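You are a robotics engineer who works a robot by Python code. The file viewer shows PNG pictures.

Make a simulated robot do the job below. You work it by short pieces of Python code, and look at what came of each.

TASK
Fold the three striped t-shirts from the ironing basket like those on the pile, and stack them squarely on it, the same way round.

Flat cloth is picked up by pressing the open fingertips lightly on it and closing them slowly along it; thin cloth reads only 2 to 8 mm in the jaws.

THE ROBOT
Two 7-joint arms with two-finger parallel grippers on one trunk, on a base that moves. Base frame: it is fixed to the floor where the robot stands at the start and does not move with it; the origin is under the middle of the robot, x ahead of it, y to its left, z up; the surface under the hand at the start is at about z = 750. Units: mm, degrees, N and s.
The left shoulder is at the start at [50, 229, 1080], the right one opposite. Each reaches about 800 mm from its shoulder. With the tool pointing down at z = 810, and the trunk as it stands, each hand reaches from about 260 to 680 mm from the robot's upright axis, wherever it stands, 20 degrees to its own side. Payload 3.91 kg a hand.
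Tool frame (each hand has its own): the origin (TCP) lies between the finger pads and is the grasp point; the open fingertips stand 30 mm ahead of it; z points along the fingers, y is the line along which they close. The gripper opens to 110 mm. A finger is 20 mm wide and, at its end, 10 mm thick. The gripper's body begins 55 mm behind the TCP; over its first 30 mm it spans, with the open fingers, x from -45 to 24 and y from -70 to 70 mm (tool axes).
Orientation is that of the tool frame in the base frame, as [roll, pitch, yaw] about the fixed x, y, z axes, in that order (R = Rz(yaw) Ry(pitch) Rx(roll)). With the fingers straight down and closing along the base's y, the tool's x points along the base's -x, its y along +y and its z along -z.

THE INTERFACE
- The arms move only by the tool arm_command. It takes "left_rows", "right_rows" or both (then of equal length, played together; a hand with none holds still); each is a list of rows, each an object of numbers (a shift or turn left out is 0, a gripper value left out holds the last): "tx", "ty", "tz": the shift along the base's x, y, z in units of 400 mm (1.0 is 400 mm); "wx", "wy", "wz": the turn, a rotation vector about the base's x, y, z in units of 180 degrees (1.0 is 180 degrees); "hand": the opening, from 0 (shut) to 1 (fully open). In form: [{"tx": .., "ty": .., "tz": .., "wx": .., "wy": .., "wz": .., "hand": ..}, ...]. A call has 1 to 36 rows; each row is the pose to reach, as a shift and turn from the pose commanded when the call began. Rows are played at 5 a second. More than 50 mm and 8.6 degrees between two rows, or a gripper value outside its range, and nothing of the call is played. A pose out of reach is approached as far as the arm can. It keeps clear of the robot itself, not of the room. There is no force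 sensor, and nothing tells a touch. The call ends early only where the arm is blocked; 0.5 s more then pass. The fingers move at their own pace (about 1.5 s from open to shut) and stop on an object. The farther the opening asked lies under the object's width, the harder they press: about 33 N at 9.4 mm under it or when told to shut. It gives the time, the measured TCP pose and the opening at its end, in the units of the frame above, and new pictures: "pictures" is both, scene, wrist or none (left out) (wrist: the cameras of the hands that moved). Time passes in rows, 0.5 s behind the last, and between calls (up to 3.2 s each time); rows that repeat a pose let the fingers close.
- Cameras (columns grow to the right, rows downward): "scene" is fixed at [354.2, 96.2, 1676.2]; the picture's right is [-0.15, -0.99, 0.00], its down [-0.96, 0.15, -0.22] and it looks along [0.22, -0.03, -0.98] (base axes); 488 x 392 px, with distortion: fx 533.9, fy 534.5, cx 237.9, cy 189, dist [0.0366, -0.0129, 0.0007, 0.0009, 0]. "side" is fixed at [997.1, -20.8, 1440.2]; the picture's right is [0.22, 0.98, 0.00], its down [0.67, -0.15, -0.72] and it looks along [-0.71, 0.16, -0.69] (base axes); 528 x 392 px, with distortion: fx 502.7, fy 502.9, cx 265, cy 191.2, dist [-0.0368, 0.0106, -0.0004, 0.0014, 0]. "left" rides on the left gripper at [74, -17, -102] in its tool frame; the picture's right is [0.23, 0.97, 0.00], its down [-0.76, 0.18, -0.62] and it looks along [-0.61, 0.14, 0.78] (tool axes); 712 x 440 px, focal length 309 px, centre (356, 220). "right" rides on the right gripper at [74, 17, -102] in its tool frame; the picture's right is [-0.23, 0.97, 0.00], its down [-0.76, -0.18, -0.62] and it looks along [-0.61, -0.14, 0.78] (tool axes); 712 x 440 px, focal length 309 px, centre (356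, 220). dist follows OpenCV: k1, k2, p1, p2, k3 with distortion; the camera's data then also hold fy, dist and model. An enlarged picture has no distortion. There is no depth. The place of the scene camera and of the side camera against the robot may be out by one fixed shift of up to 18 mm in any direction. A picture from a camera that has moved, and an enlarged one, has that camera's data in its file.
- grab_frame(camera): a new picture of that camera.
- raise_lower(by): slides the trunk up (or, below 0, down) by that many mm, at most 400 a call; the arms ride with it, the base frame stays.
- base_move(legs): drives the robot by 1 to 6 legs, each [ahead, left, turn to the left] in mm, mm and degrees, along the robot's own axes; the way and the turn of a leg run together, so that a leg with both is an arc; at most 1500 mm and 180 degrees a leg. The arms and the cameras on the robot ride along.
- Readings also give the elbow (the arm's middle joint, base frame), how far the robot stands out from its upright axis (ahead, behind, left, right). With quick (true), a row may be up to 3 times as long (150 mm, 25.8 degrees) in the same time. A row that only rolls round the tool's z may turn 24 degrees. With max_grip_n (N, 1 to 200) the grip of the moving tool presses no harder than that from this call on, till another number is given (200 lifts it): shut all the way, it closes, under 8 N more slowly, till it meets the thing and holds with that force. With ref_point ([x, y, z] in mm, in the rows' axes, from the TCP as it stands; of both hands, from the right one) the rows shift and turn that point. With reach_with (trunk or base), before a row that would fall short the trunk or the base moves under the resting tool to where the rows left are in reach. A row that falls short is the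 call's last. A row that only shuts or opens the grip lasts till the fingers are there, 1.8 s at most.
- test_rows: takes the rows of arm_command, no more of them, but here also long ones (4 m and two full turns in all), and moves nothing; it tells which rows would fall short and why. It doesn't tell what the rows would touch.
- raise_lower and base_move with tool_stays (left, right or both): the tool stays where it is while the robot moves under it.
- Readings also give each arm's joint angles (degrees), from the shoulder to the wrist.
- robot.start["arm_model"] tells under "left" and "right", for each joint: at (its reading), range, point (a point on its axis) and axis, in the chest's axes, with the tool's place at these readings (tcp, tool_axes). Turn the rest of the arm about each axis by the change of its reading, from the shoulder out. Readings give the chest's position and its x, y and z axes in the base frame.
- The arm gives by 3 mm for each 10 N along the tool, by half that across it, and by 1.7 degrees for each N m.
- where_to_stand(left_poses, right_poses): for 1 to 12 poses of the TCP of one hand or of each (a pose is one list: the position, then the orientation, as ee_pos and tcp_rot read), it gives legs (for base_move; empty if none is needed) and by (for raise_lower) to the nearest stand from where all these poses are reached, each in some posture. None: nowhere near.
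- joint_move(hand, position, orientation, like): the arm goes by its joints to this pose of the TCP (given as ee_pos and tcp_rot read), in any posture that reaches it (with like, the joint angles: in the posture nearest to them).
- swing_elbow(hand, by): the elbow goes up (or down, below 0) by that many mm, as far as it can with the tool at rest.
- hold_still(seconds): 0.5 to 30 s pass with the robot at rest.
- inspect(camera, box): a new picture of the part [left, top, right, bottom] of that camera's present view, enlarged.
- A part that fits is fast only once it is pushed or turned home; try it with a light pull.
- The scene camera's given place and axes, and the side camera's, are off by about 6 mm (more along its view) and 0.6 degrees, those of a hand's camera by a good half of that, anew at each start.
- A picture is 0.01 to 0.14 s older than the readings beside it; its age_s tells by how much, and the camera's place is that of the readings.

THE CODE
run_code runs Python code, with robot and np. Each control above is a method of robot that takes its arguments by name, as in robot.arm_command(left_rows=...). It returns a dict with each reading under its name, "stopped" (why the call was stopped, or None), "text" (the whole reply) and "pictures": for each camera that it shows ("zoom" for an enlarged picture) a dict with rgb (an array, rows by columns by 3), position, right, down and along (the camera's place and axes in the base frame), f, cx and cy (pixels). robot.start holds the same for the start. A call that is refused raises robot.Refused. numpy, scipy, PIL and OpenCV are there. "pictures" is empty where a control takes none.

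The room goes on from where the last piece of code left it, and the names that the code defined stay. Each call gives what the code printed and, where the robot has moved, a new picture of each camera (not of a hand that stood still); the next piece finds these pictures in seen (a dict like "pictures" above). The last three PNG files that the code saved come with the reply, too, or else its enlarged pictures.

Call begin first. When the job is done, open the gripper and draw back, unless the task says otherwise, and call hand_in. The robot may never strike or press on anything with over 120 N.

Request:
begin()

```text
The code runs in /workdir/runs/start0.
clock: 0.0
left_ee_pos: [400.8, 326.6, 1110.2]
left_tcp_rot: [-180.0, 0.1, -179.9]
left_opening: 109.9
left_joint angles: [-16.2, 132.8, 30.2, 99.2, 131.5, -90.4, 27.1]
left_elbow: [127.9, 448.3, 1283.4]
right_ee_pos: [404.9, -100.2, 1049.3]
right_tcp_rot: [179.9, 0.1, 180.0]
right_opening: 110.0
right_joint angles: [99.3, 30.1, -71.6, 103.3, -76.0, 110.3, -102.9]
right_elbow: [323.8, -368.6, 1133.8]
trunk travel left (down, up): [-300.0, 203.0]
robot x, y, heading: [0.5, -3.4, -0.3]
stands out: [449.0, 295.0, 523.0, 433.0]
chest position: [0.3, -0.7, 1080.8]
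chest axes: [[1.0, 0.0, 0.0], [0.0, 1.0, 0.0], [0.0, 0.0, 1.0]]
at 0 s; pictures: scene, right, left, side
```

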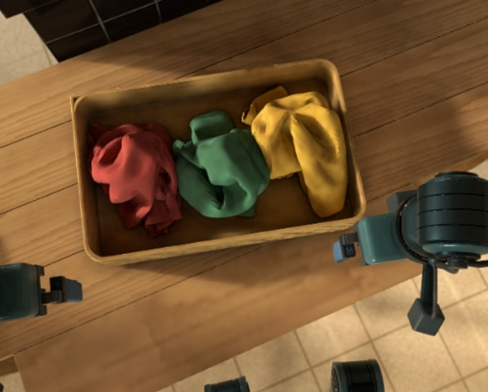

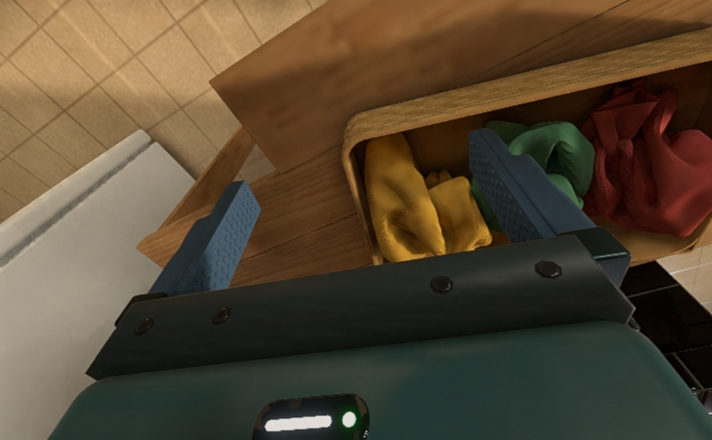

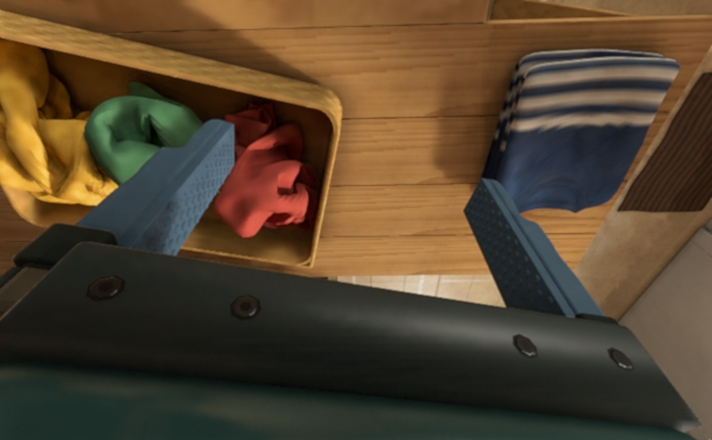

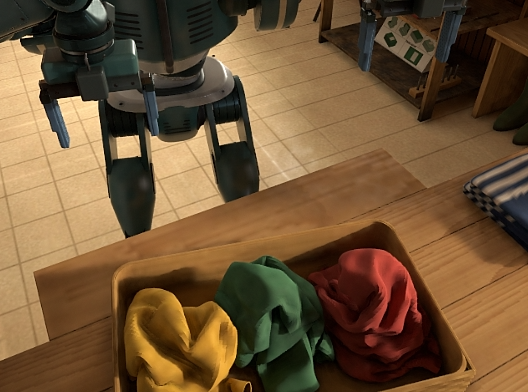

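```python
print(robot.start.keys())
for k,v in robot.start.items():
    if k not in ('pictures',): print(k, v)
for k,v in robot.start['pictures'].items():
    print(k, {a:b for a,b in v.items() if a!='rgb'})
r=robot.inspect(camera='scene', box=[60,50,380,280])
r=robot.inspect(camera='left', box=[460,20,712,240])
r=robot.inspect(camera='side', box=[100,200,500,392])
```

```text
dict_keys(['stopped', 'text', 'clock', 'left_ee_pos', 'left_tcp_rot', 'left_opening', 'left_joint angles', 'left_elbow', 'right_ee_pos', 'right_tcp_rot', 'right_opening', 'right_joint angles', 'right_elbow', 'trunk travel left (down, up)', 'robot x, y, heading', 'stands out', 'chest position', 'chest axes', 'pictures', 'arm_model'])
stopped None
text clock: 0.0
left_ee_pos: [400.8, 326.6, 1110.2]
left_tcp_rot: [-180.0, 0.1, -179.9]
left_opening: 109.9
left_joint angles: [-16.2, 132.8, 30.2, 99.2, 131.5, -90.4, 27.1]
left_elbow: [127.9, 448.3, 1283.4]
right_ee_pos: [404.9, -100.2, 1049.3]
right_tcp_rot: [179.9, 0.1, 180.0]
right_opening: 110.0
right_joint angles: [99.3, 30.1, -71.6, 103.3, -76.0, 110.3, -102.9]
right_elbow: [323.8, -368.6, 1133.8]
trunk travel left (down, up): [-300.0, 203.0]
robot x, y, heading: [0.5, -3.4, -0.3]
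stands out: [449.0, 295.0, 523.0, 433.0]
chest position: [0.3, -0.7, 1080.8]
chest axes: [[1.0, 0.0, 0.0], [0.0, 1.0, 0.0], [0.0, 0.0, 1.0]]
clock 0.0
left_ee_pos [400.8, 326.6, 1110.2]
left_tcp_rot [-180.0, 0.1, -179.9]
left_opening 109.9
left_joint angles [-16.2, 132.8, 30.2, 99.2, 131.5, -90.4, 27.1]
left_elbow [127.9, 448.3, 1283.4]
right_ee_pos [404.9, -100.2, 1049.3]
right_tcp_rot [179.9, 0.1, 180.0]
right_opening 110.0
right_joint angles [99.3, 30.1, -71.6, 103.3, -76.0, 110.3, -102.9]
right_elbow [323.8, -368.6, 1133.8]
trunk travel left (down, up) [-300.0, 203.0]
robot x, y, heading [0.5, -3.4, -0.3]
stands out [449.0, 295.0, 523.0, 433.0]
chest position [0.3, -0.7, 1080.8]
chest axes [[1.0, 0.0, 0.0], [0.0, 1.0, 0.0], [0.0, 0.0, 1.0]]
arm_model {'left': {'at': [-16.19, 132.82, 30.21, 99.22, 131.49, -90.41, 27.07], 'range': [[-66.0, 170.0], [-23.0, 147.0], [-147.0, 147.0], [2.0, 144.0], [-164.0, 164.0], [-115.0, 115.0], [-172.0, 172.0]], 'point': [[50.0, 164.6, 0.0], [50.0, 229.0, 0.0], [67.6, 297.2, 60.7], [127.4, 449.5, 204.6], [219.6, 419.2, 218.6], [401.3, 326.4, 220.1], [401.3, 326.4, 165.1]], 'axis': [[0.0, -1.0, 0.0], [0.9603, 0.0, -0.2789], [-0.1896, -0.7334, -0.6528], [0.3065, 0.5874, -0.749], [-0.8904, 0.4552, -0.0073], [-0.4552, -0.8904, -0.0001], [-0.0002, 0.0, 1.0]], 'slides': [False, False, False, False, False, False, False], 'tcp': [401.3, 326.4, 30.1], 'tool_axes': [[-1.0, 0.0001, -0.0002], [0.0001, 1.0, 0.0], [0.0002, 0.0, -1.0]]}, 'right': {'at': [99.33, 30.07, -71.56, 103.34, -76.03, 110.27, -102.89], 'range': [[-66.0, 170.0], [-23.0, 147.0], [-147.0, 147.0], [2.0, 144.0], [-164.0, 164.0], [-115.0, 115.0], [-172.0, 172.0]], 'point': [[50.0, -164.6, 0.0], [50.0, -229.0, 0.0], [129.4, -275.6, 13.1], [323.1, -367.9, 51.3], [361.7, -286.1, 89.1],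 [404.4, -99.5, 159.7], [404.4, -99.5, 104.7]], 'axis': [[0.0, -1.0, 0.0], [0.1622, 0.0, -0.9868], [0.854, -0.5011, 0.1404], [-0.3103, -0.2738, 0.9104], [0.2094, 0.9144, 0.3464], [-0.9748, 0.2232, 0.0001], [-0.0001, 0.0, -1.0]], 'slides': [False, False, False, False, False, False, False], 'tcp': [404.4, -99.5, -30.3], 'tool_axes': [[-1.0, 0.0001, 0.0001], [0.0001, 1.0, 0.0], [-0.0001, 0.0, -1.0]]}}
scene {'position': array([ 354.2,   96.2, 1676.2]), 'right': array([-0.153 , -0.9882,  0.    ]), 'down': array([-0.9643,  0.1493, -0.2187]), 'along': array([ 0.2161, -0.0335, -0.9758]), 'f': 533.9, 'cx': 237.9, 'cy': 189.0, 'fy': 534.5, 'dist': array([ 0.0366, -0.0129,  0.0007,  0.0009,  0.    ]), 'model': 'radial', 'age_s': 0.068}
right {'position': array([ 329.4,  -82.7, 1150.3]), 'right': array([ 2.279e-01,  9.737e-01, -6.000e-04]), 'down': array([ 0.762 , -0.178 ,  0.6226]), 'along': array([ 0.6061, -0.1424, -0.7825]), 'f': 308.9, 'cx': 356.0, 'cy': 220.0, 'age_s': 0.069}
left {'position': array([ 327.1,  310.4, 1211.1]), 'right': array([-0.2255,  0.9743,  0.0016]), 'down': array([0.762 , 0.1754, 0.6234]), 'along': array([ 0.607 ,  0.1419, -0.7819]), 'f': 308.9, 'cx': 356.0, 'cy': 220.0, 'age_s': 0.089}
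side {'position': array([ 997.1,  -20.8, 1440.2]), 'right': array([0.2209, 0.9753, 0.    ]), 'down': array([ 0.6734, -0.1525, -0.7233]), 'along': array([-0.7055,  0.1598, -0.6905]), 'f': 502.7, 'cx': 265.0, 'cy': 191.2, 'fy': 502.9, 'dist': array([-0.0368,  0.0106, -0.0004,  0.0014,  0.    ]), 'model': 'radial', 'age_s': 0.074}
at 0 s; pictures: 002_zoom.png, 003_zoom.png, 004_zoom.png
```

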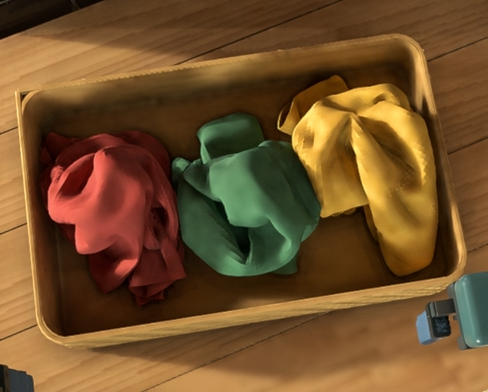

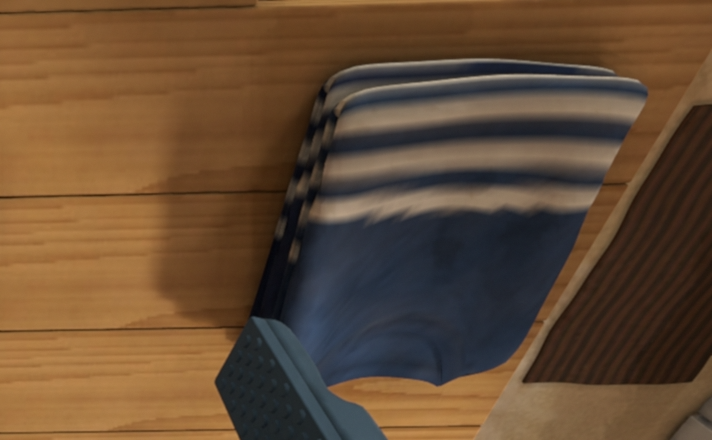

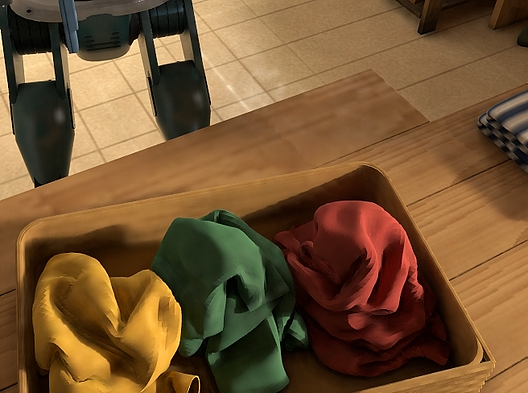

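```python
import numpy as np, cv2, math
from PIL import Image
from scipy.spatial.transform import Rotation as Rot
S={'last':robot.start}
def upd(r):
    if 'left_ee_pos' in r: S['last']=r
    if r.get('stopped'): print('STOPPED:', r['stopped'])
    return r
def pos(h): return np.array(S['last'][h+'_ee_pos'],float)
def rot(h): return Rot.from_euler('xyz',S['last'][h+'_tcp_rot'],degrees=True)
def ray(c,u,v):
    if 'dist' in c and c['dist'] is not None:
        K=np.array([[c['f'],0,c['cx']],[0,c.get('fy',c['f']),c['cy']],[0,0,1]])
        x,y=cv2.undistortPoints(np.array([[[u,v]]],float),K,np.array(c['dist']))[0,0]
    else:
        x=(u-c['cx'])/c['f']; y=(v-c['cy'])/c['f']
    d=np.array(c['along'])+x*np.array(c['right'])+y*np.array(c['down'])
    return np.array(c['position'],float), d/np.linalg.norm(d)
def onz(c,u,v,z=750):
    p,d=ray(c,u,v); return p+d*(z-p[2])/d[2]
def proj(c,P):
    P=np.atleast_2d(np.array(P,float))-np.array(c['position'])
    X=P@np.array(c['right']);Y=P@np.array(c['down']);Z=P@np.array(c['along'])
    x=X/Z;y=Y/Z
    if 'dist' in c and c['dist'] is not None:
        k1,k2,p1,p2,k3=c['dist']; r2=x*x+y*y; k=1+k1*r2+k2*r2**2+k3*r2**3
        x,y=x*k+2*p1*x*y+p2*(r2+2*x*x), y*k+p1*(r2+2*y*y)+2*p2*x*y
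    uv=np.stack([c['f']*x+c['cx'],c.get('fy',c['f'])*y+c['cy']],1)
    uv[Z<=0]=-1e4
    return uv
def tri(obs):
    A=np.zeros((3,3));b=np.zeros(3)
    for c,u,v in obs:
        p,d=ray(c,u,v);M=np.eye(3)-np.outer(d,d);A+=M;b+=M@p
    X=np.linalg.solve(A,b)
    return X,[float(np.linalg.norm(np.cross(X-ray(c,u,v)[0],ray(c,u,v)[1]))) for c,u,v in obs]
def save(a,n): Image.fromarray(np.ascontiguousarray(a)).save(n)
def st():
    r=S['last']
    for k in ['clock','left_ee_pos','left_tcp_rot','left_opening','left_joint angles','left_elbow','right_ee_pos','right_tcp_rot','right_opening','right_joint angles','right_elbow','robot x, y, heading','chest position','trunk travel left (down, up)']:
        print(k,r.get(k))
P0=robot.start['pictures']
np.set_printoptions(precision=1,suppress=True)
for n,c,pts in [('scene',P0['scene'],[(0,85),(50,65),(220,0),(20,355),(488,160),(170,385)]),('side',P0['side'],[(35,272),(385,149),(426,188),(528,150),(47,343),(0,358)]),('left',P0['left'],[(488,20),(712,18),(330,277),(570,277),(520,55),(678,60),(610,200),(500,210)]),('right',P0['right'],[(209,79),(280,175),(137,245),(325,0)])]:
    print(n)
    for u,v in pts: print((u,v),onz(c,u,v))
r=robot.grab_frame(camera='side'); print(r.keys())
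```

```text
scene
(0, 85) [820.9 468.5 750. ]
(50, 65) [847.1 374.7 750. ]
(220, 0) [932.3  41.6 750. ]
(20, 355) [337.5 462.6 750. ]
(488, 160) [ 543.6 -384.7  750. ]
(170, 385) [252.3 224.4 750. ]
side
(35, 272) [ 400.5 -290.6  750. ]
(385, 149) [219.7 423.9 750. ]
(426, 188) [354.3 456.  750. ]
(528, 150) [291.8 730.2 750. ]
(47, 343) [ 545.1 -259.3  750. ]
(0, 358) [ 556.  -326.7  750. ]
left
(488, 20) [333.8 483.5 750. ]
(712, 18) [268.4 756.9 750. ]
(330, 277) [857.  374.2 750. ]
(570, 277) [736.7 898.6 750. ]
(520, 55) [360.3 544.5 750. ]
(678, 60) [317.6 756.3 750. ]
(610, 200) [536.2 833.7 750. ]
(500, 210) [601.7 650.1 750. ]
right
(209, 79) [ 385.6 -279.6  750. ]
(280, 175) [ 530.7 -245.9  750. ]
(137, 245) [ 606.3 -546.2  750. ]
(325, 0) [ 342.6 -119.7  750. ]
dict_keys(['stopped', 'text', 'taken', 'pictures'])
at 0 s; pictures: none, as the robot has not moved
```

```python
DOWN=Rot.from_matrix(np.diag([-1.,1,-1]))
def ori(yaw=0,pitch=0,roll=0):
    # pitch>0: fingers tilt forward (along the hand's heading); roll>0: fingers tilt to its left
    return Rot.from_euler('z',yaw,degrees=True)*Rot.from_euler('y',-pitch,degrees=True)*Rot.from_euler('x',roll,degrees=True)*DOWN
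CMD={}
def sync(h=None):
    for k in ([h] if h else ['left','right']): CMD[k]=(pos(k),rot(k))
sync()
def mkrow(h,p,R,g=None):
    p0,R0=CMD[h]; d=(np.array(p,float)-p0)/400; w=(R*R0.inv()).as_rotvec()/np.pi
    r=dict(tx=float(d[0]),ty=float(d[1]),tz=float(d[2]),wx=float(w[0]),wy=float(w[1]),wz=float(w[2]))
    if g is not None: r['hand']=float(np.clip(g/110,0,1))
    return r
def play(paths,pictures=None,**kw):
    # paths: {hand:[(p,R,g),...]} of equal length
    n=len(next(iter(paths.values()))); r=None
    for i in range(0,n,36):
        a={h+'_rows':[mkrow(h,*w) for w in pl[i:i+36]] for h,pl in paths.items()}
        if pictures and i+36>=n: a['pictures']=pictures
        r=upd(robot.arm_command(**a,**kw))
        bad=False
        for h,pl in paths.items():
            w=pl[i:i+36][-1]; e=np.linalg.norm(pos(h)-w[0]); ea=np.degrees((rot(h)*w[1].inv()).magnitude())
            if r.get('stopped') or 'short' in r['text'] or e>15 or ea>6:
                print('OFF',h,round(e,1),round(ea,1),'|',[l for l in r['text'].split('\n') if ':' not in l or 'short' in l or 'stop' in l]); bad=True
            CMD[h]=(np.array(w[0],float),w[1])
        if bad:
            for h in paths: sync(h)
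            r['bad']=True
            return r
    return r
def seg(p0,R0,p1,R1,n,g=None):
    w=(R1*R0.inv()).as_rotvec()
    return [(p0+(p1-p0)*t,Rot.from_rotvec(w*t)*R0,g) for t in np.arange(1,n+1)/n]
def mv(left=None,right=None,step=40,astep=7.5,pictures=None,hold=0,**kw):
    # each: (p,R,g); None entries keep
    T={}
    for h,t in (('left',left),('right',right)):
        if t is None: continue
        t=list(t)+[None]*(3-len(t))
        T[h]=(CMD[h][0] if t[0] is None else np.array(t[0],float), CMD[h][1] if t[1] is None else t[1], t[2])
    n=1
    for h,(p,R,g) in T.items():
        n=max(n,math.ceil(np.linalg.norm(p-CMD[h][0])/step),math.ceil(np.degrees((R*CMD[h][1].inv()).magnitude())/astep))
    paths={h:seg(*CMD[h],p,R,n,g) for h,(p,R,g) in T.items()}
    for h in paths: paths[h]+= [paths[h][-1]]*hold
    return play(paths,pictures=pictures,**kw)
def grab(c): return robot.grab_frame(camera=c)['pictures'][c]
r=upd(robot.raise_lower(by=150)); sync(); st()
r=mv(left=([430,330,1330],ori(0,25)),right=([430,-200,1330],ori(0,25)),pictures='wrist')
A=[r['pictures']['left'],r['pictures']['right']]
r=mv(left=([400,400,1330],ori(60,25)),right=([400,-300,1330],ori(-60,25)),pictures='wrist')
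A+=[r['pictures']['left'],r['pictures']['right']]
im=np.vstack([np.hstack([A[0]['rgb'][::-1,::-1],A[1]['rgb'][::-1,::-1]]),np.hstack([A[2]['rgb'][::-1,::-1],A[3]['rgb'][::-1,::-1]])])
save(im,'survey.png'); st()
```

```text
clock 2.4
left_ee_pos [401.9, 326.9, 1258.7]
left_tcp_rot [-180.0, 0.1, -179.9]
left_opening 109.9
left_joint angles [-16.2, 132.9, 30.5, 98.9, 131.6, -90.8, 27.0]
left_elbow [127.0, 449.0, 1433.9]
right_ee_pos [404.4, -98.8, 1197.2]
right_tcp_rot [179.9, 0.1, 180.0]
right_opening 110.0
right_joint angles [99.6, 29.9, -71.4, 103.0, -75.8, 110.5, -102.9]
right_elbow [321.9, -368.6, 1279.0]
robot x, y, heading [0.5, -3.4, -0.3]
chest position [0.6, 0.2, 1226.9]
trunk travel left (down, up) [-450.0, 53.0]
clock 6.2
left_ee_pos [400.0, 400.5, 1331.2]
left_tcp_rot [180.0, 25.0, -120.2]
left_opening 109.9
left_joint angles [-3.4, 136.1, 23.9, 99.4, 113.8, -92.7, 81.7]
left_elbow [80.4, 437.4, 1457.2]
right_ee_pos [399.8, -301.3, 1331.7]
right_tcp_rot [180.0, 24.8, 120.0]
right_opening 110.0
right_joint angles [150.4, 47.8, -114.9, 102.4, -72.7, 111.4, -76.7]
right_elbow [166.3, -445.6, 1418.5]
robot x, y, heading [0.5, -3.4, -0.3]
chest position [-1.0, -0.1, 1230.7]
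trunk travel left (down, up) [-450.0, 53.0]
at 6 s; pictures: scene, right, left, side, survey.png
```

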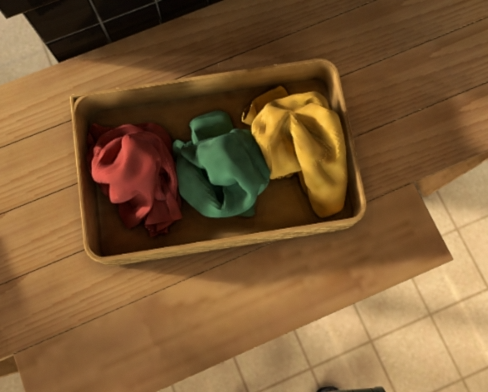

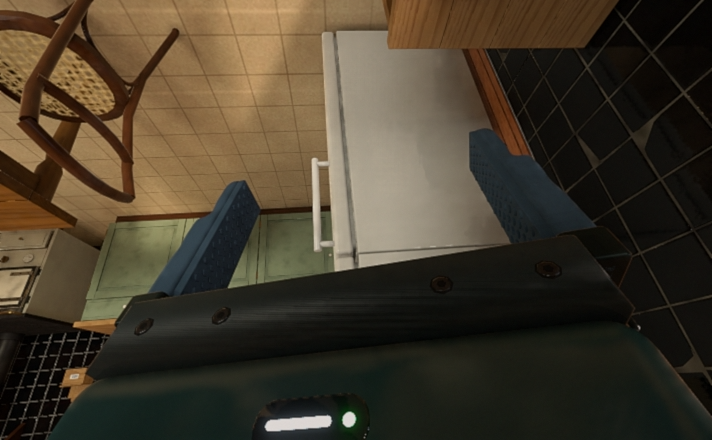

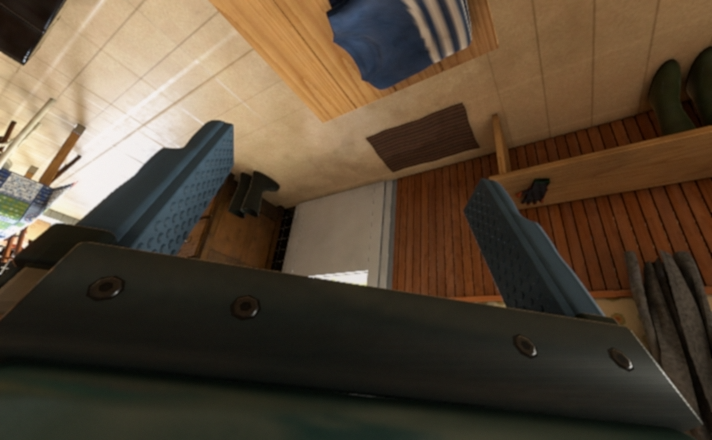

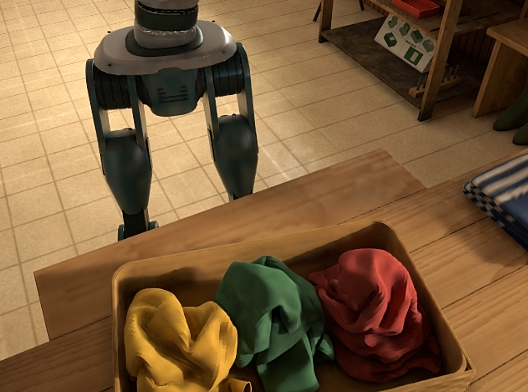

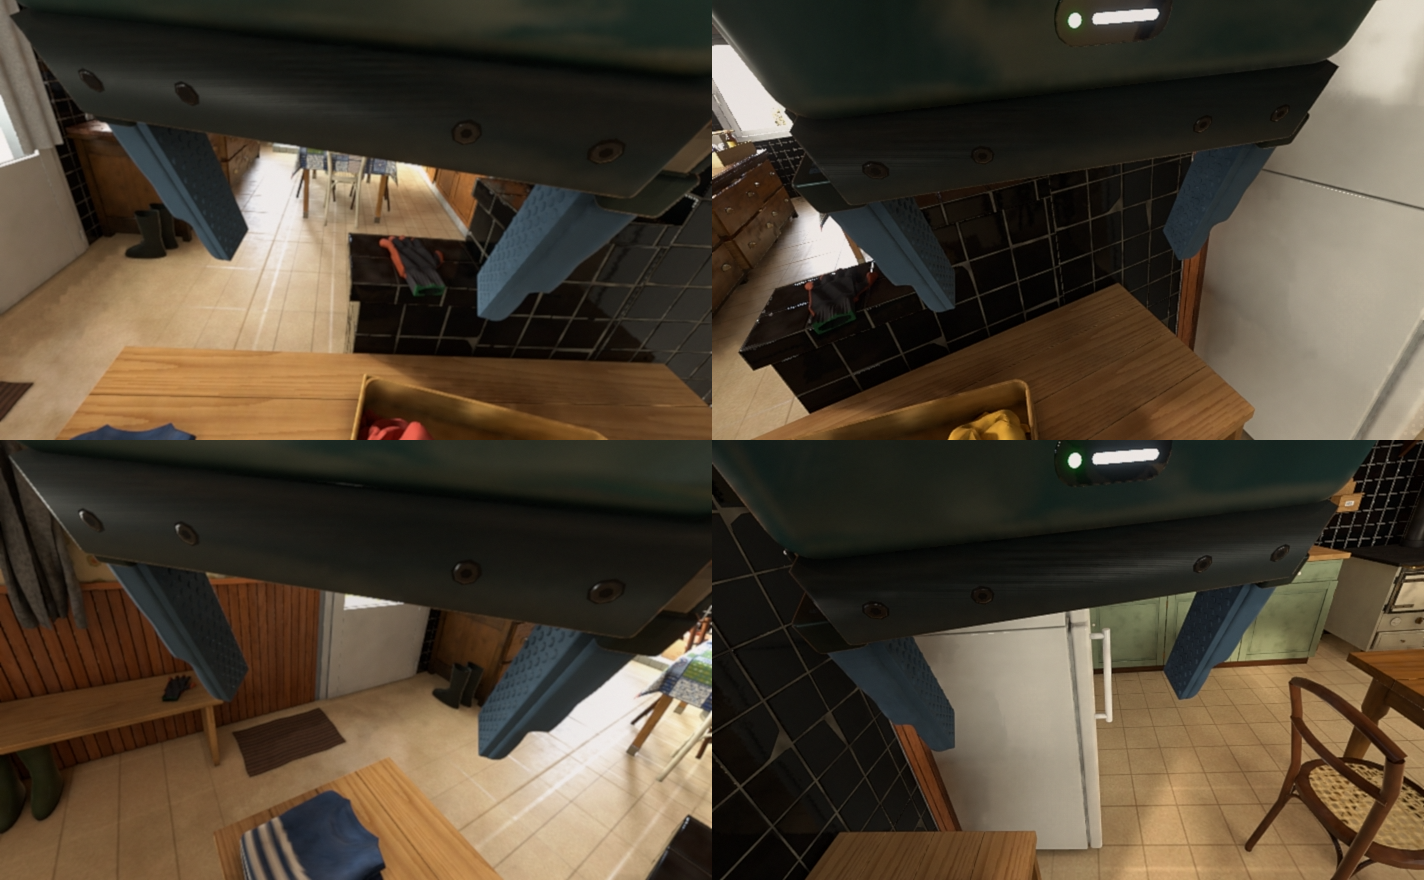

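```python
r=mv(left=([250,520,1330],ori(120,25)),right=([250,-480,1330],ori(-120,25)),pictures='wrist')
B=[r['pictures']['left'],r['pictures']['right']]
r=mv(left=([120,600,1330],ori(165,20)),right=([120,-560,1330],ori(-165,20)),pictures='wrist')
B+=[r['pictures']['left'],r['pictures']['right']]
im=np.vstack([np.hstack([B[0]['rgb'][::-1,::-1],B[1]['rgb'][::-1,::-1]]),np.hstack([B[2]['rgb'][::-1,::-1],B[3]['rgb'][::-1,::-1]])])
save(im,'survey2.png'); st()
```

```text
OFF left 96.1 30.1 | ['right hand out of reach, approached as far as the arm can: row 4 (row 4: joint 1, 6 at its end (1 is at the shoulder); short by 26.0 mm and 6.0 degrees)']
OFF right 142.0 36.1 | ['right hand out of reach, approached as far as the arm can: row 4 (row 4: joint 1, 6 at its end (1 is at the shoulder); short by 26.0 mm and 6.0 degrees)']
OFF left 223.6 68.3 | ['right hand out of reach, approached as far as the arm can: row 1 (row 1: joint 1, 6 at its end (1 is at the shoulder); short by 26.0 mm and 7.0 degrees)']
OFF right 290.7 80.9 | ['right hand out of reach, approached as far as the arm can: row 1 (row 1: joint 1, 6 at its end (1 is at the shoulder); short by 26.0 mm and 7.0 degrees)']
clock 8.1
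left_ee_pos [304.2, 473.2, 1331.3]
left_tcp_rot [-179.5, 24.6, -83.0]
left_opening 109.9
left_joint angles [12.0, 134.0, 7.2, 102.2, 113.1, -105.6, 105.6]
left_elbow [24.6, 449.5, 1445.4]
right_ee_pos [341.6, -371.9, 1331.0]
right_tcp_rot [179.9, 24.9, 95.7]
right_opening 110.0
right_joint angles [169.4, 52.4, -136.6, 106.0, -68.0, 115.4, -63.7]
right_elbow [101.5, -467.2, 1425.4]
robot x, y, heading [0.5, -3.4, -0.3]
chest position [-1.1, -0.2, 1231.1]
trunk travel left (down, up) [-450.0, 53.0]
at 8 s; pictures: scene, right, left, side, survey2.png
```

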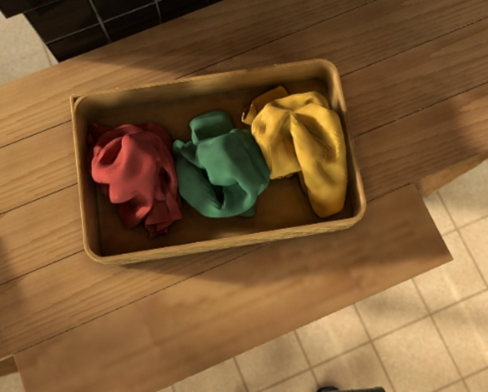

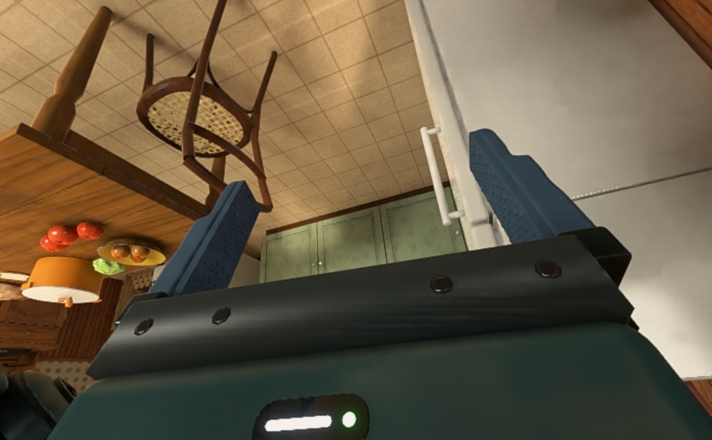

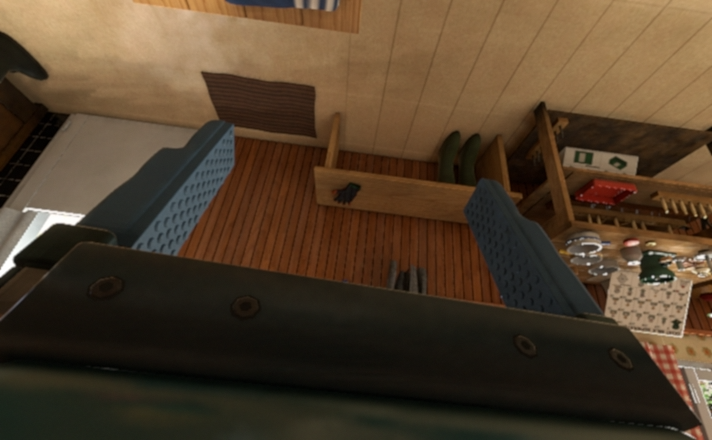

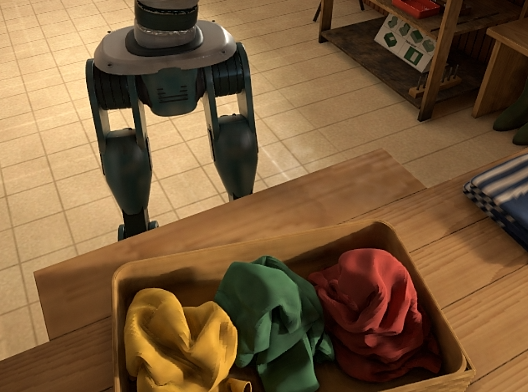

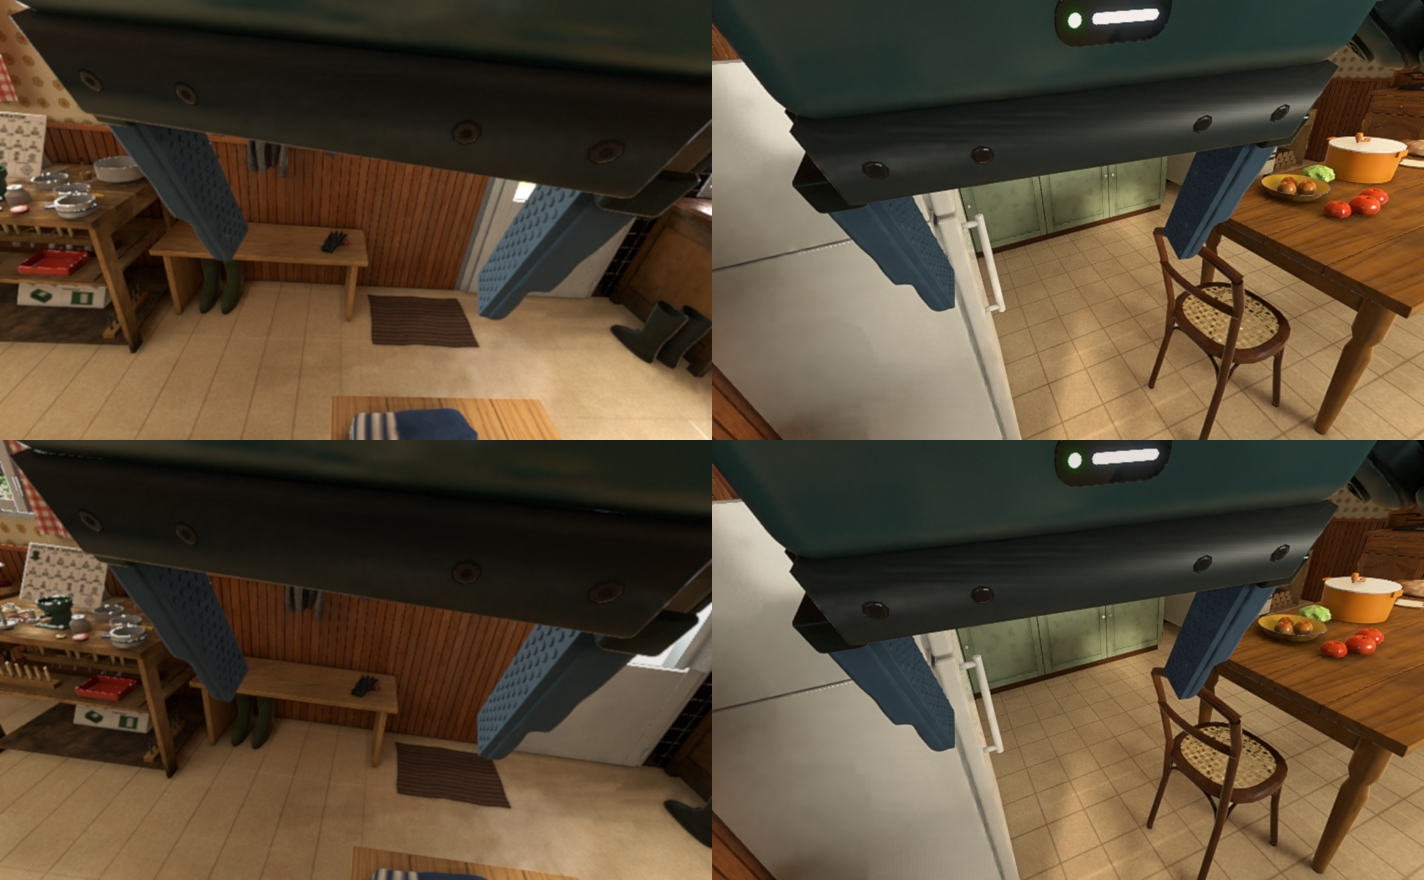

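```python
r=mv(left=([430,330,1250],ori(0,0)),right=([430,-200,1250],ori(0,0)))
r=upd(robot.raise_lower(by=-100)); sync()
r=mv(left=([560,270,1020],ori(-10,0)),right=([540,-70,1020],ori(10,0)),pictures='wrist')
C=[r['pictures']['left'],r['pictures']['right']]
st()
robot.inspect(camera='left',box=[180,0,520,260])
robot.inspect(camera='right',box=[200,0,540,260])
```

```text
clock 15.2
left_ee_pos [560.9, 272.0, 1019.8]
left_tcp_rot [-180.0, 0.1, 170.3]
left_opening 109.9
left_joint angles [-58.3, 147.1, 48.1, 71.9, 122.7, -78.4, 15.9]
left_elbow [286.9, 384.3, 1260.8]
right_ee_pos [539.2, -69.5, 1013.4]
right_tcp_rot [-179.9, -0.2, -170.0]
right_opening 110.0
right_joint angles [112.9, 13.9, -114.3, 70.7, -62.5, 81.4, -140.2]
right_elbow [335.2, -286.6, 1240.0]
robot x, y, heading [0.5, -3.4, -0.3]
chest position [1.0, -0.6, 1128.7]
trunk travel left (down, up) [-350.0, 153.0]
at 15 s; pictures: scene, right, left, side, 016_zoom.png, 017_zoom.png
```

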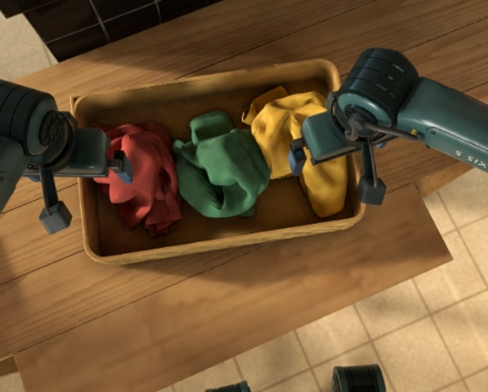

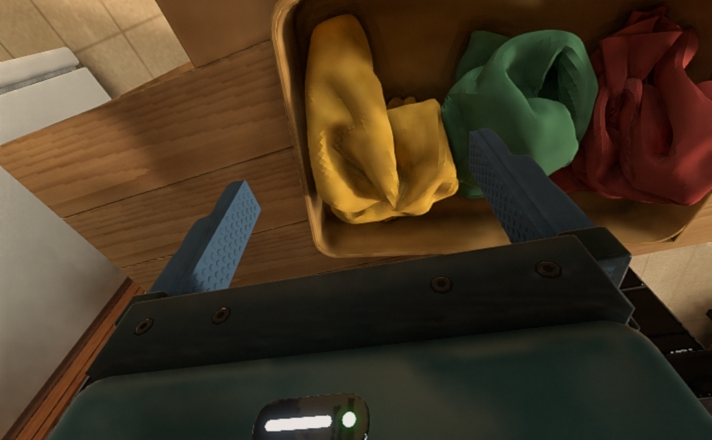

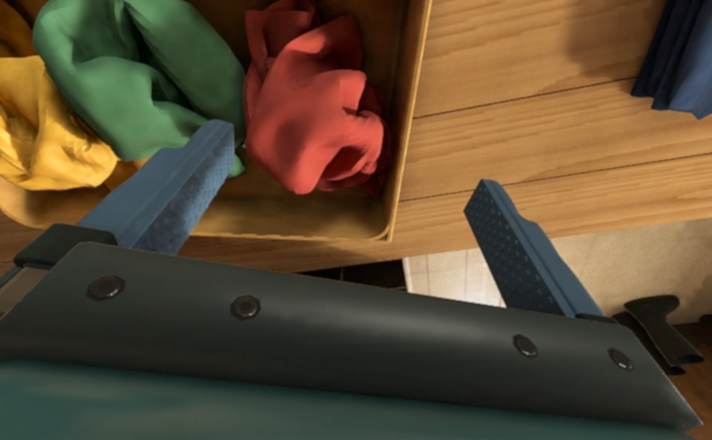

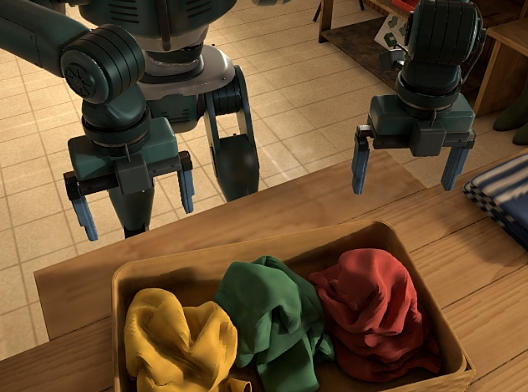

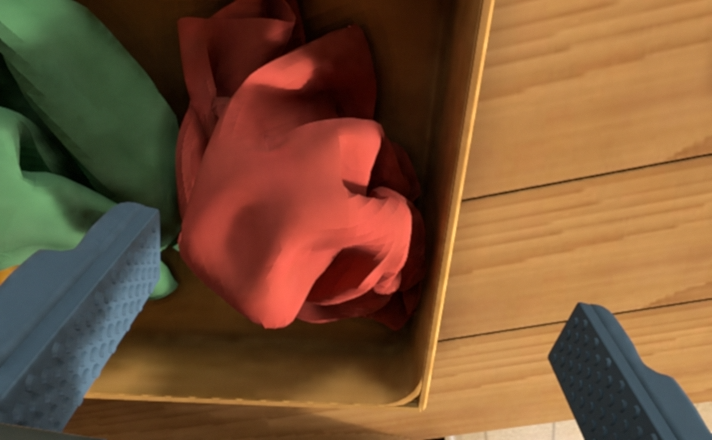

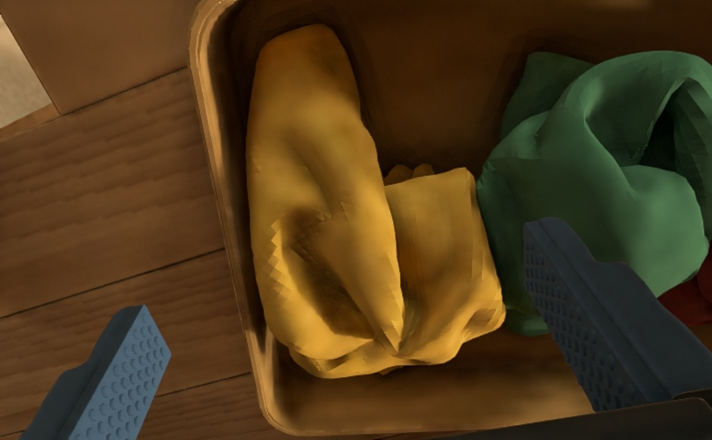

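```python
r=mv(left=([430,560,1060],ori(15,0)),right=([560,60,1000],ori(15,-15)),pictures='wrist')
D=[r['pictures']['left'],r['pictures']['right']]
st()
robot.inspect(camera='left',box=[180,0,560,260])
robot.inspect(camera='right',box=[160,0,620,280])
```

```text
OFF left 36.5 2.8 | ['right hand out of reach, approached as far as the arm can: row 8 (row 8: joint 2 at its end (1 is at the shoulder); short by 11.0 mm and 1.0 degrees)']
OFF right 27.4 2.9 | ['right hand out of reach, approached as far as the arm can: row 8 (row 8: joint 2 at its end (1 is at the shoulder); short by 11.0 mm and 1.0 degrees)']
clock 17.3
left_ee_pos [444.9, 526.9, 1056.1]
left_tcp_rot [-179.8, 0.0, -167.8]
left_opening 109.9
left_joint angles [-36.9, 114.0, 36.1, 75.1, 109.4, -91.7, 12.1]
left_elbow [143.8, 507.2, 1229.2]
right_ee_pos [553.7, 33.6, 1003.6]
right_tcp_rot [-180.0, -12.4, -166.2]
right_opening 110.0
right_joint angles [97.9, -23.3, -115.3, 7.3, -57.4, 105.5, -163.3]
right_elbow [328.2, -91.2, 1157.6]
robot x, y, heading [0.5, -3.4, -0.3]
chest position [1.0, -1.0, 1128.9]
trunk travel left (down, up) [-350.0, 153.0]
at 17 s; pictures: scene, right, left, side, 020_zoom.png, 021_zoom.png
```

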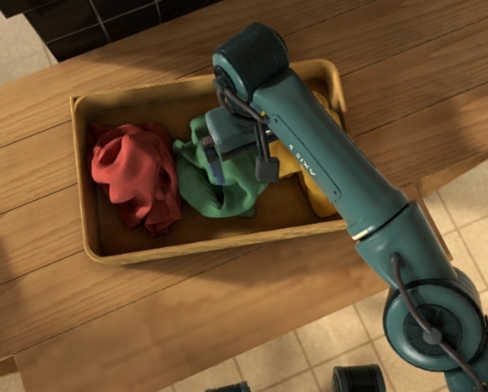

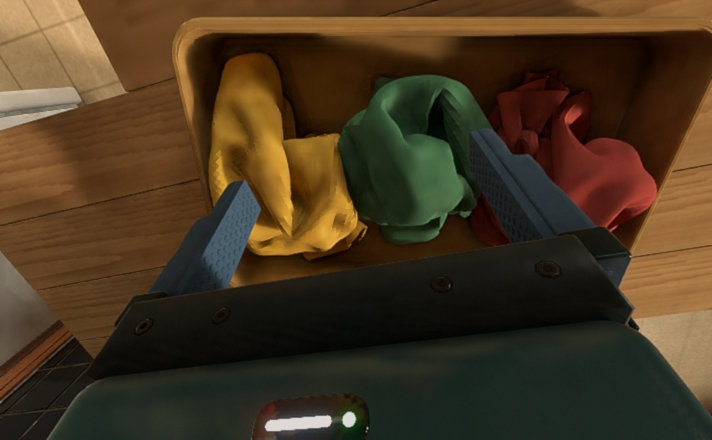

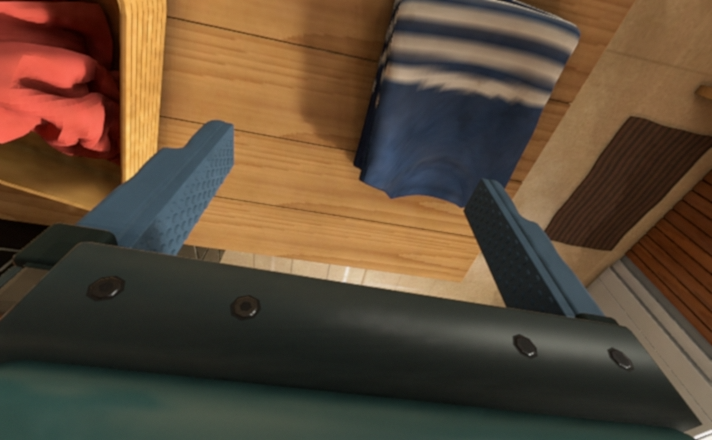

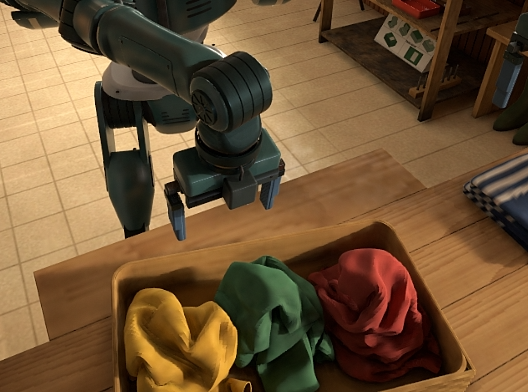

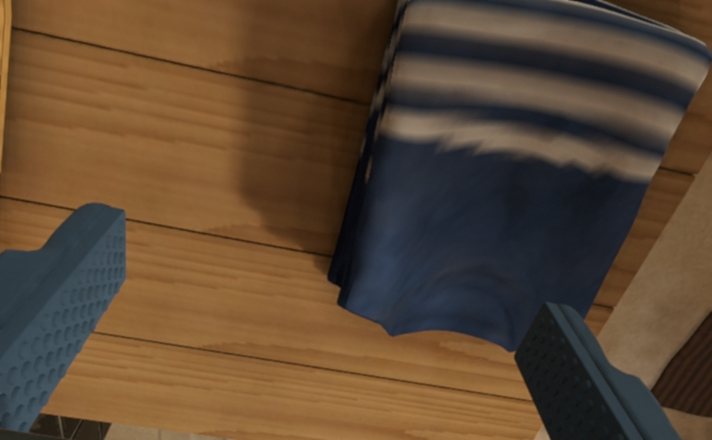

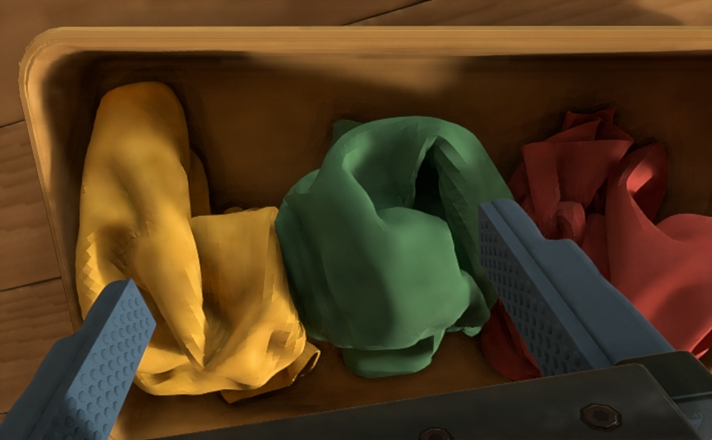

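```python
c=B[1]
for u,v in [(149,36),(275,53),(105,8),(222,0)]: print('floor pt',onz(c,u,v,0))
r=mv(left=([400,330,1130],ori(0,0)),right=([420,-200,1130],ori(0,0)))
r=mv(left=([380,280,1130],ori(0,25)),right=([380,-260,1130],ori(0,25)))
r=upd(robot.base_move(legs=[[-450,0,0]])); sync(); st(); print(r['stands out'])
r=upd(robot.raise_lower(by=-300)); sync(); st()
E=[grab('left'),grab('right')]
save(np.hstack([E[0]['rgb'][::-1,::-1],E[1]['rgb'][::-1,::-1]]),'survey3.png')
```

```text
floor pt [ -495.4 -1002.2    -0. ]
floor pt [    3.8 -1165.2     0. ]
floor pt [-583.8 -874.3   -0. ]
floor pt [-127.3 -914.4    0. ]
clock 24.2
left_ee_pos [-72.1, 282.3, 1128.6]
left_tcp_rot [180.0, 24.9, -178.9]
left_opening 109.9
left_joint angles [-17.1, 114.3, 46.4, 127.3, 105.2, -80.8, 53.3]
left_elbow [-348.4, 503.6, 1259.2]
right_ee_pos [-61.3, -256.0, 1129.0]
right_tcp_rot [180.0, 24.9, -179.0]
right_opening 110.0
right_joint angles [144.6, 65.9, -112.7, 127.3, -77.9, 86.6, -121.6]
right_elbow [-300.4, -506.2, 1239.7]
robot x, y, heading [-448.5, -4.3, 0.9]
chest position [-445.5, -2.2, 1128.7]
trunk travel left (down, up) [-349.0, 154.0]
[404.0, 295.0, 576.0, 571.0]
clock 28.5
left_ee_pos [-71.9, 282.8, 829.2]
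left_tcp_rot [180.0, 24.9, -178.9]
left_opening 109.9
left_joint angles [-17.0, 114.3, 46.4, 127.1, 105.3, -80.9, 53.2]
left_elbow [-351.0, 505.7, 958.0]
right_ee_pos [-61.0, -255.0, 829.5]
right_tcp_rot [180.0, 25.1, -179.0]
right_opening 110.0
right_joint angles [144.6, 65.8, -112.7, 127.1, -77.9, 86.6, -121.6]
right_elbow [-298.7, -505.2, 941.4]
robot x, y, heading [-448.7, -4.3, 0.9]
chest position [-445.9, -3.0, 828.3]
trunk travel left (down, up) [-49.0, 454.0]
at 28 s; pictures: scene, right, left, side, survey3.png
```

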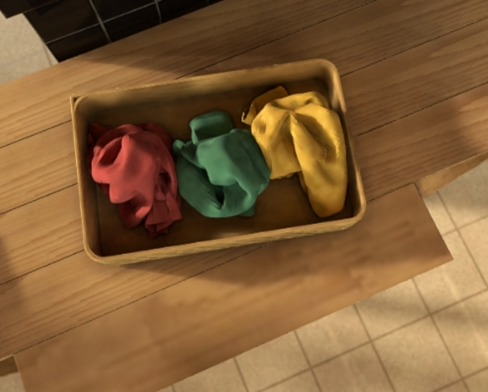

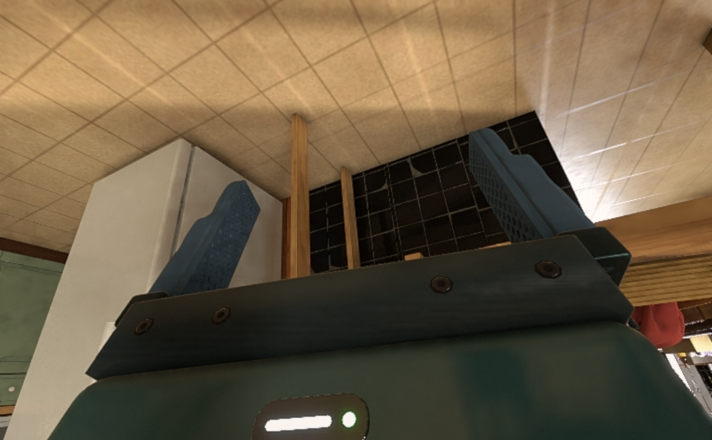

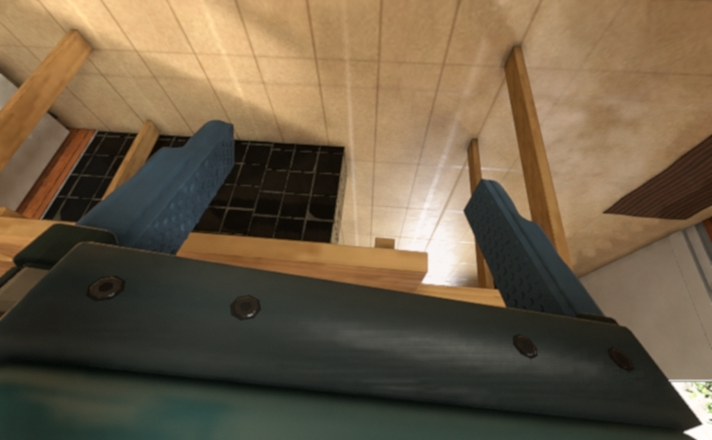

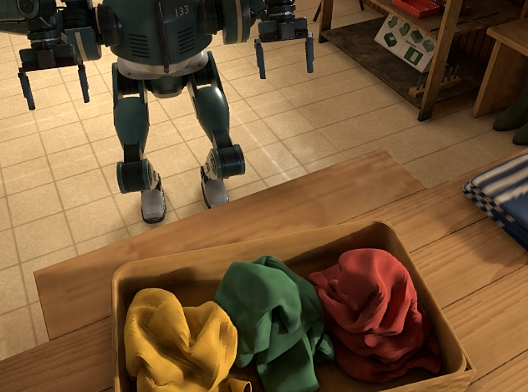

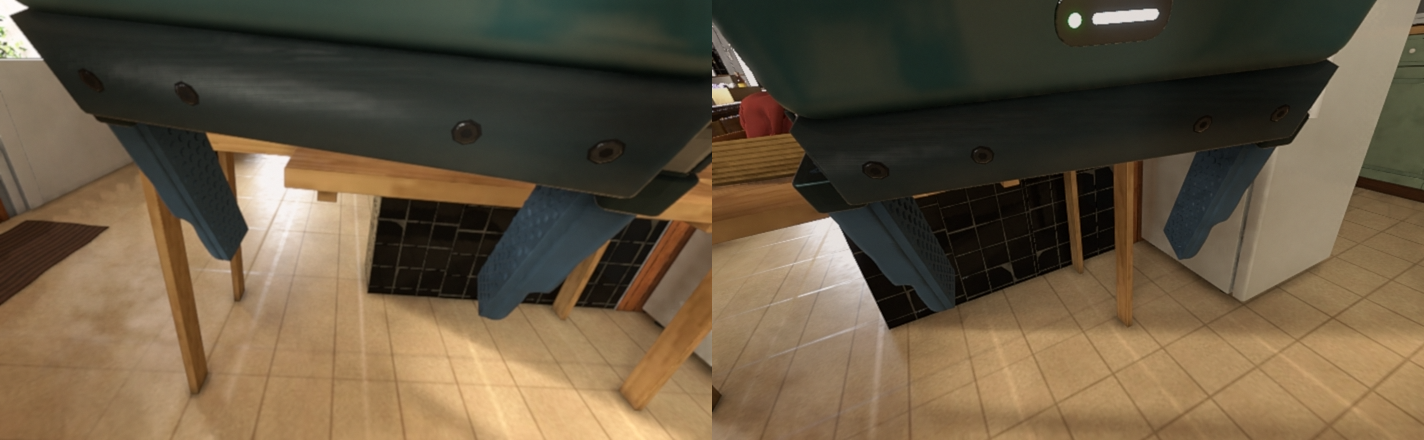

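```python
r=upd(robot.raise_lower(by=400)); sync()
r=mv(left=(None,ori(1,35)),right=(None,ori(1,35)))
F=[grab('left'),grab('right')]
r=upd(robot.base_move(legs=[[0,0,115]])); sync(); print(r['robot x, y, heading'])
F+=[grab('left'),grab('right')]
r=upd(robot.base_move(legs=[[0,0,75]])); sync(); print(r['robot x, y, heading'])
F+=[grab('left'),grab('right')]
for i in range(3):
    save(np.hstack([F[2*i]['rgb'][::-1,::-1],F[2*i+1]['rgb'][::-1,::-1]]),f'survey4_{i}.png')
```

```text
[-445.3, -5.9, 117.0]
[-446.6, -1.3, -167.8]
at 44 s; pictures: scene, right, left, side, survey4_0.png, survey4_1.png, survey4_2.png
```

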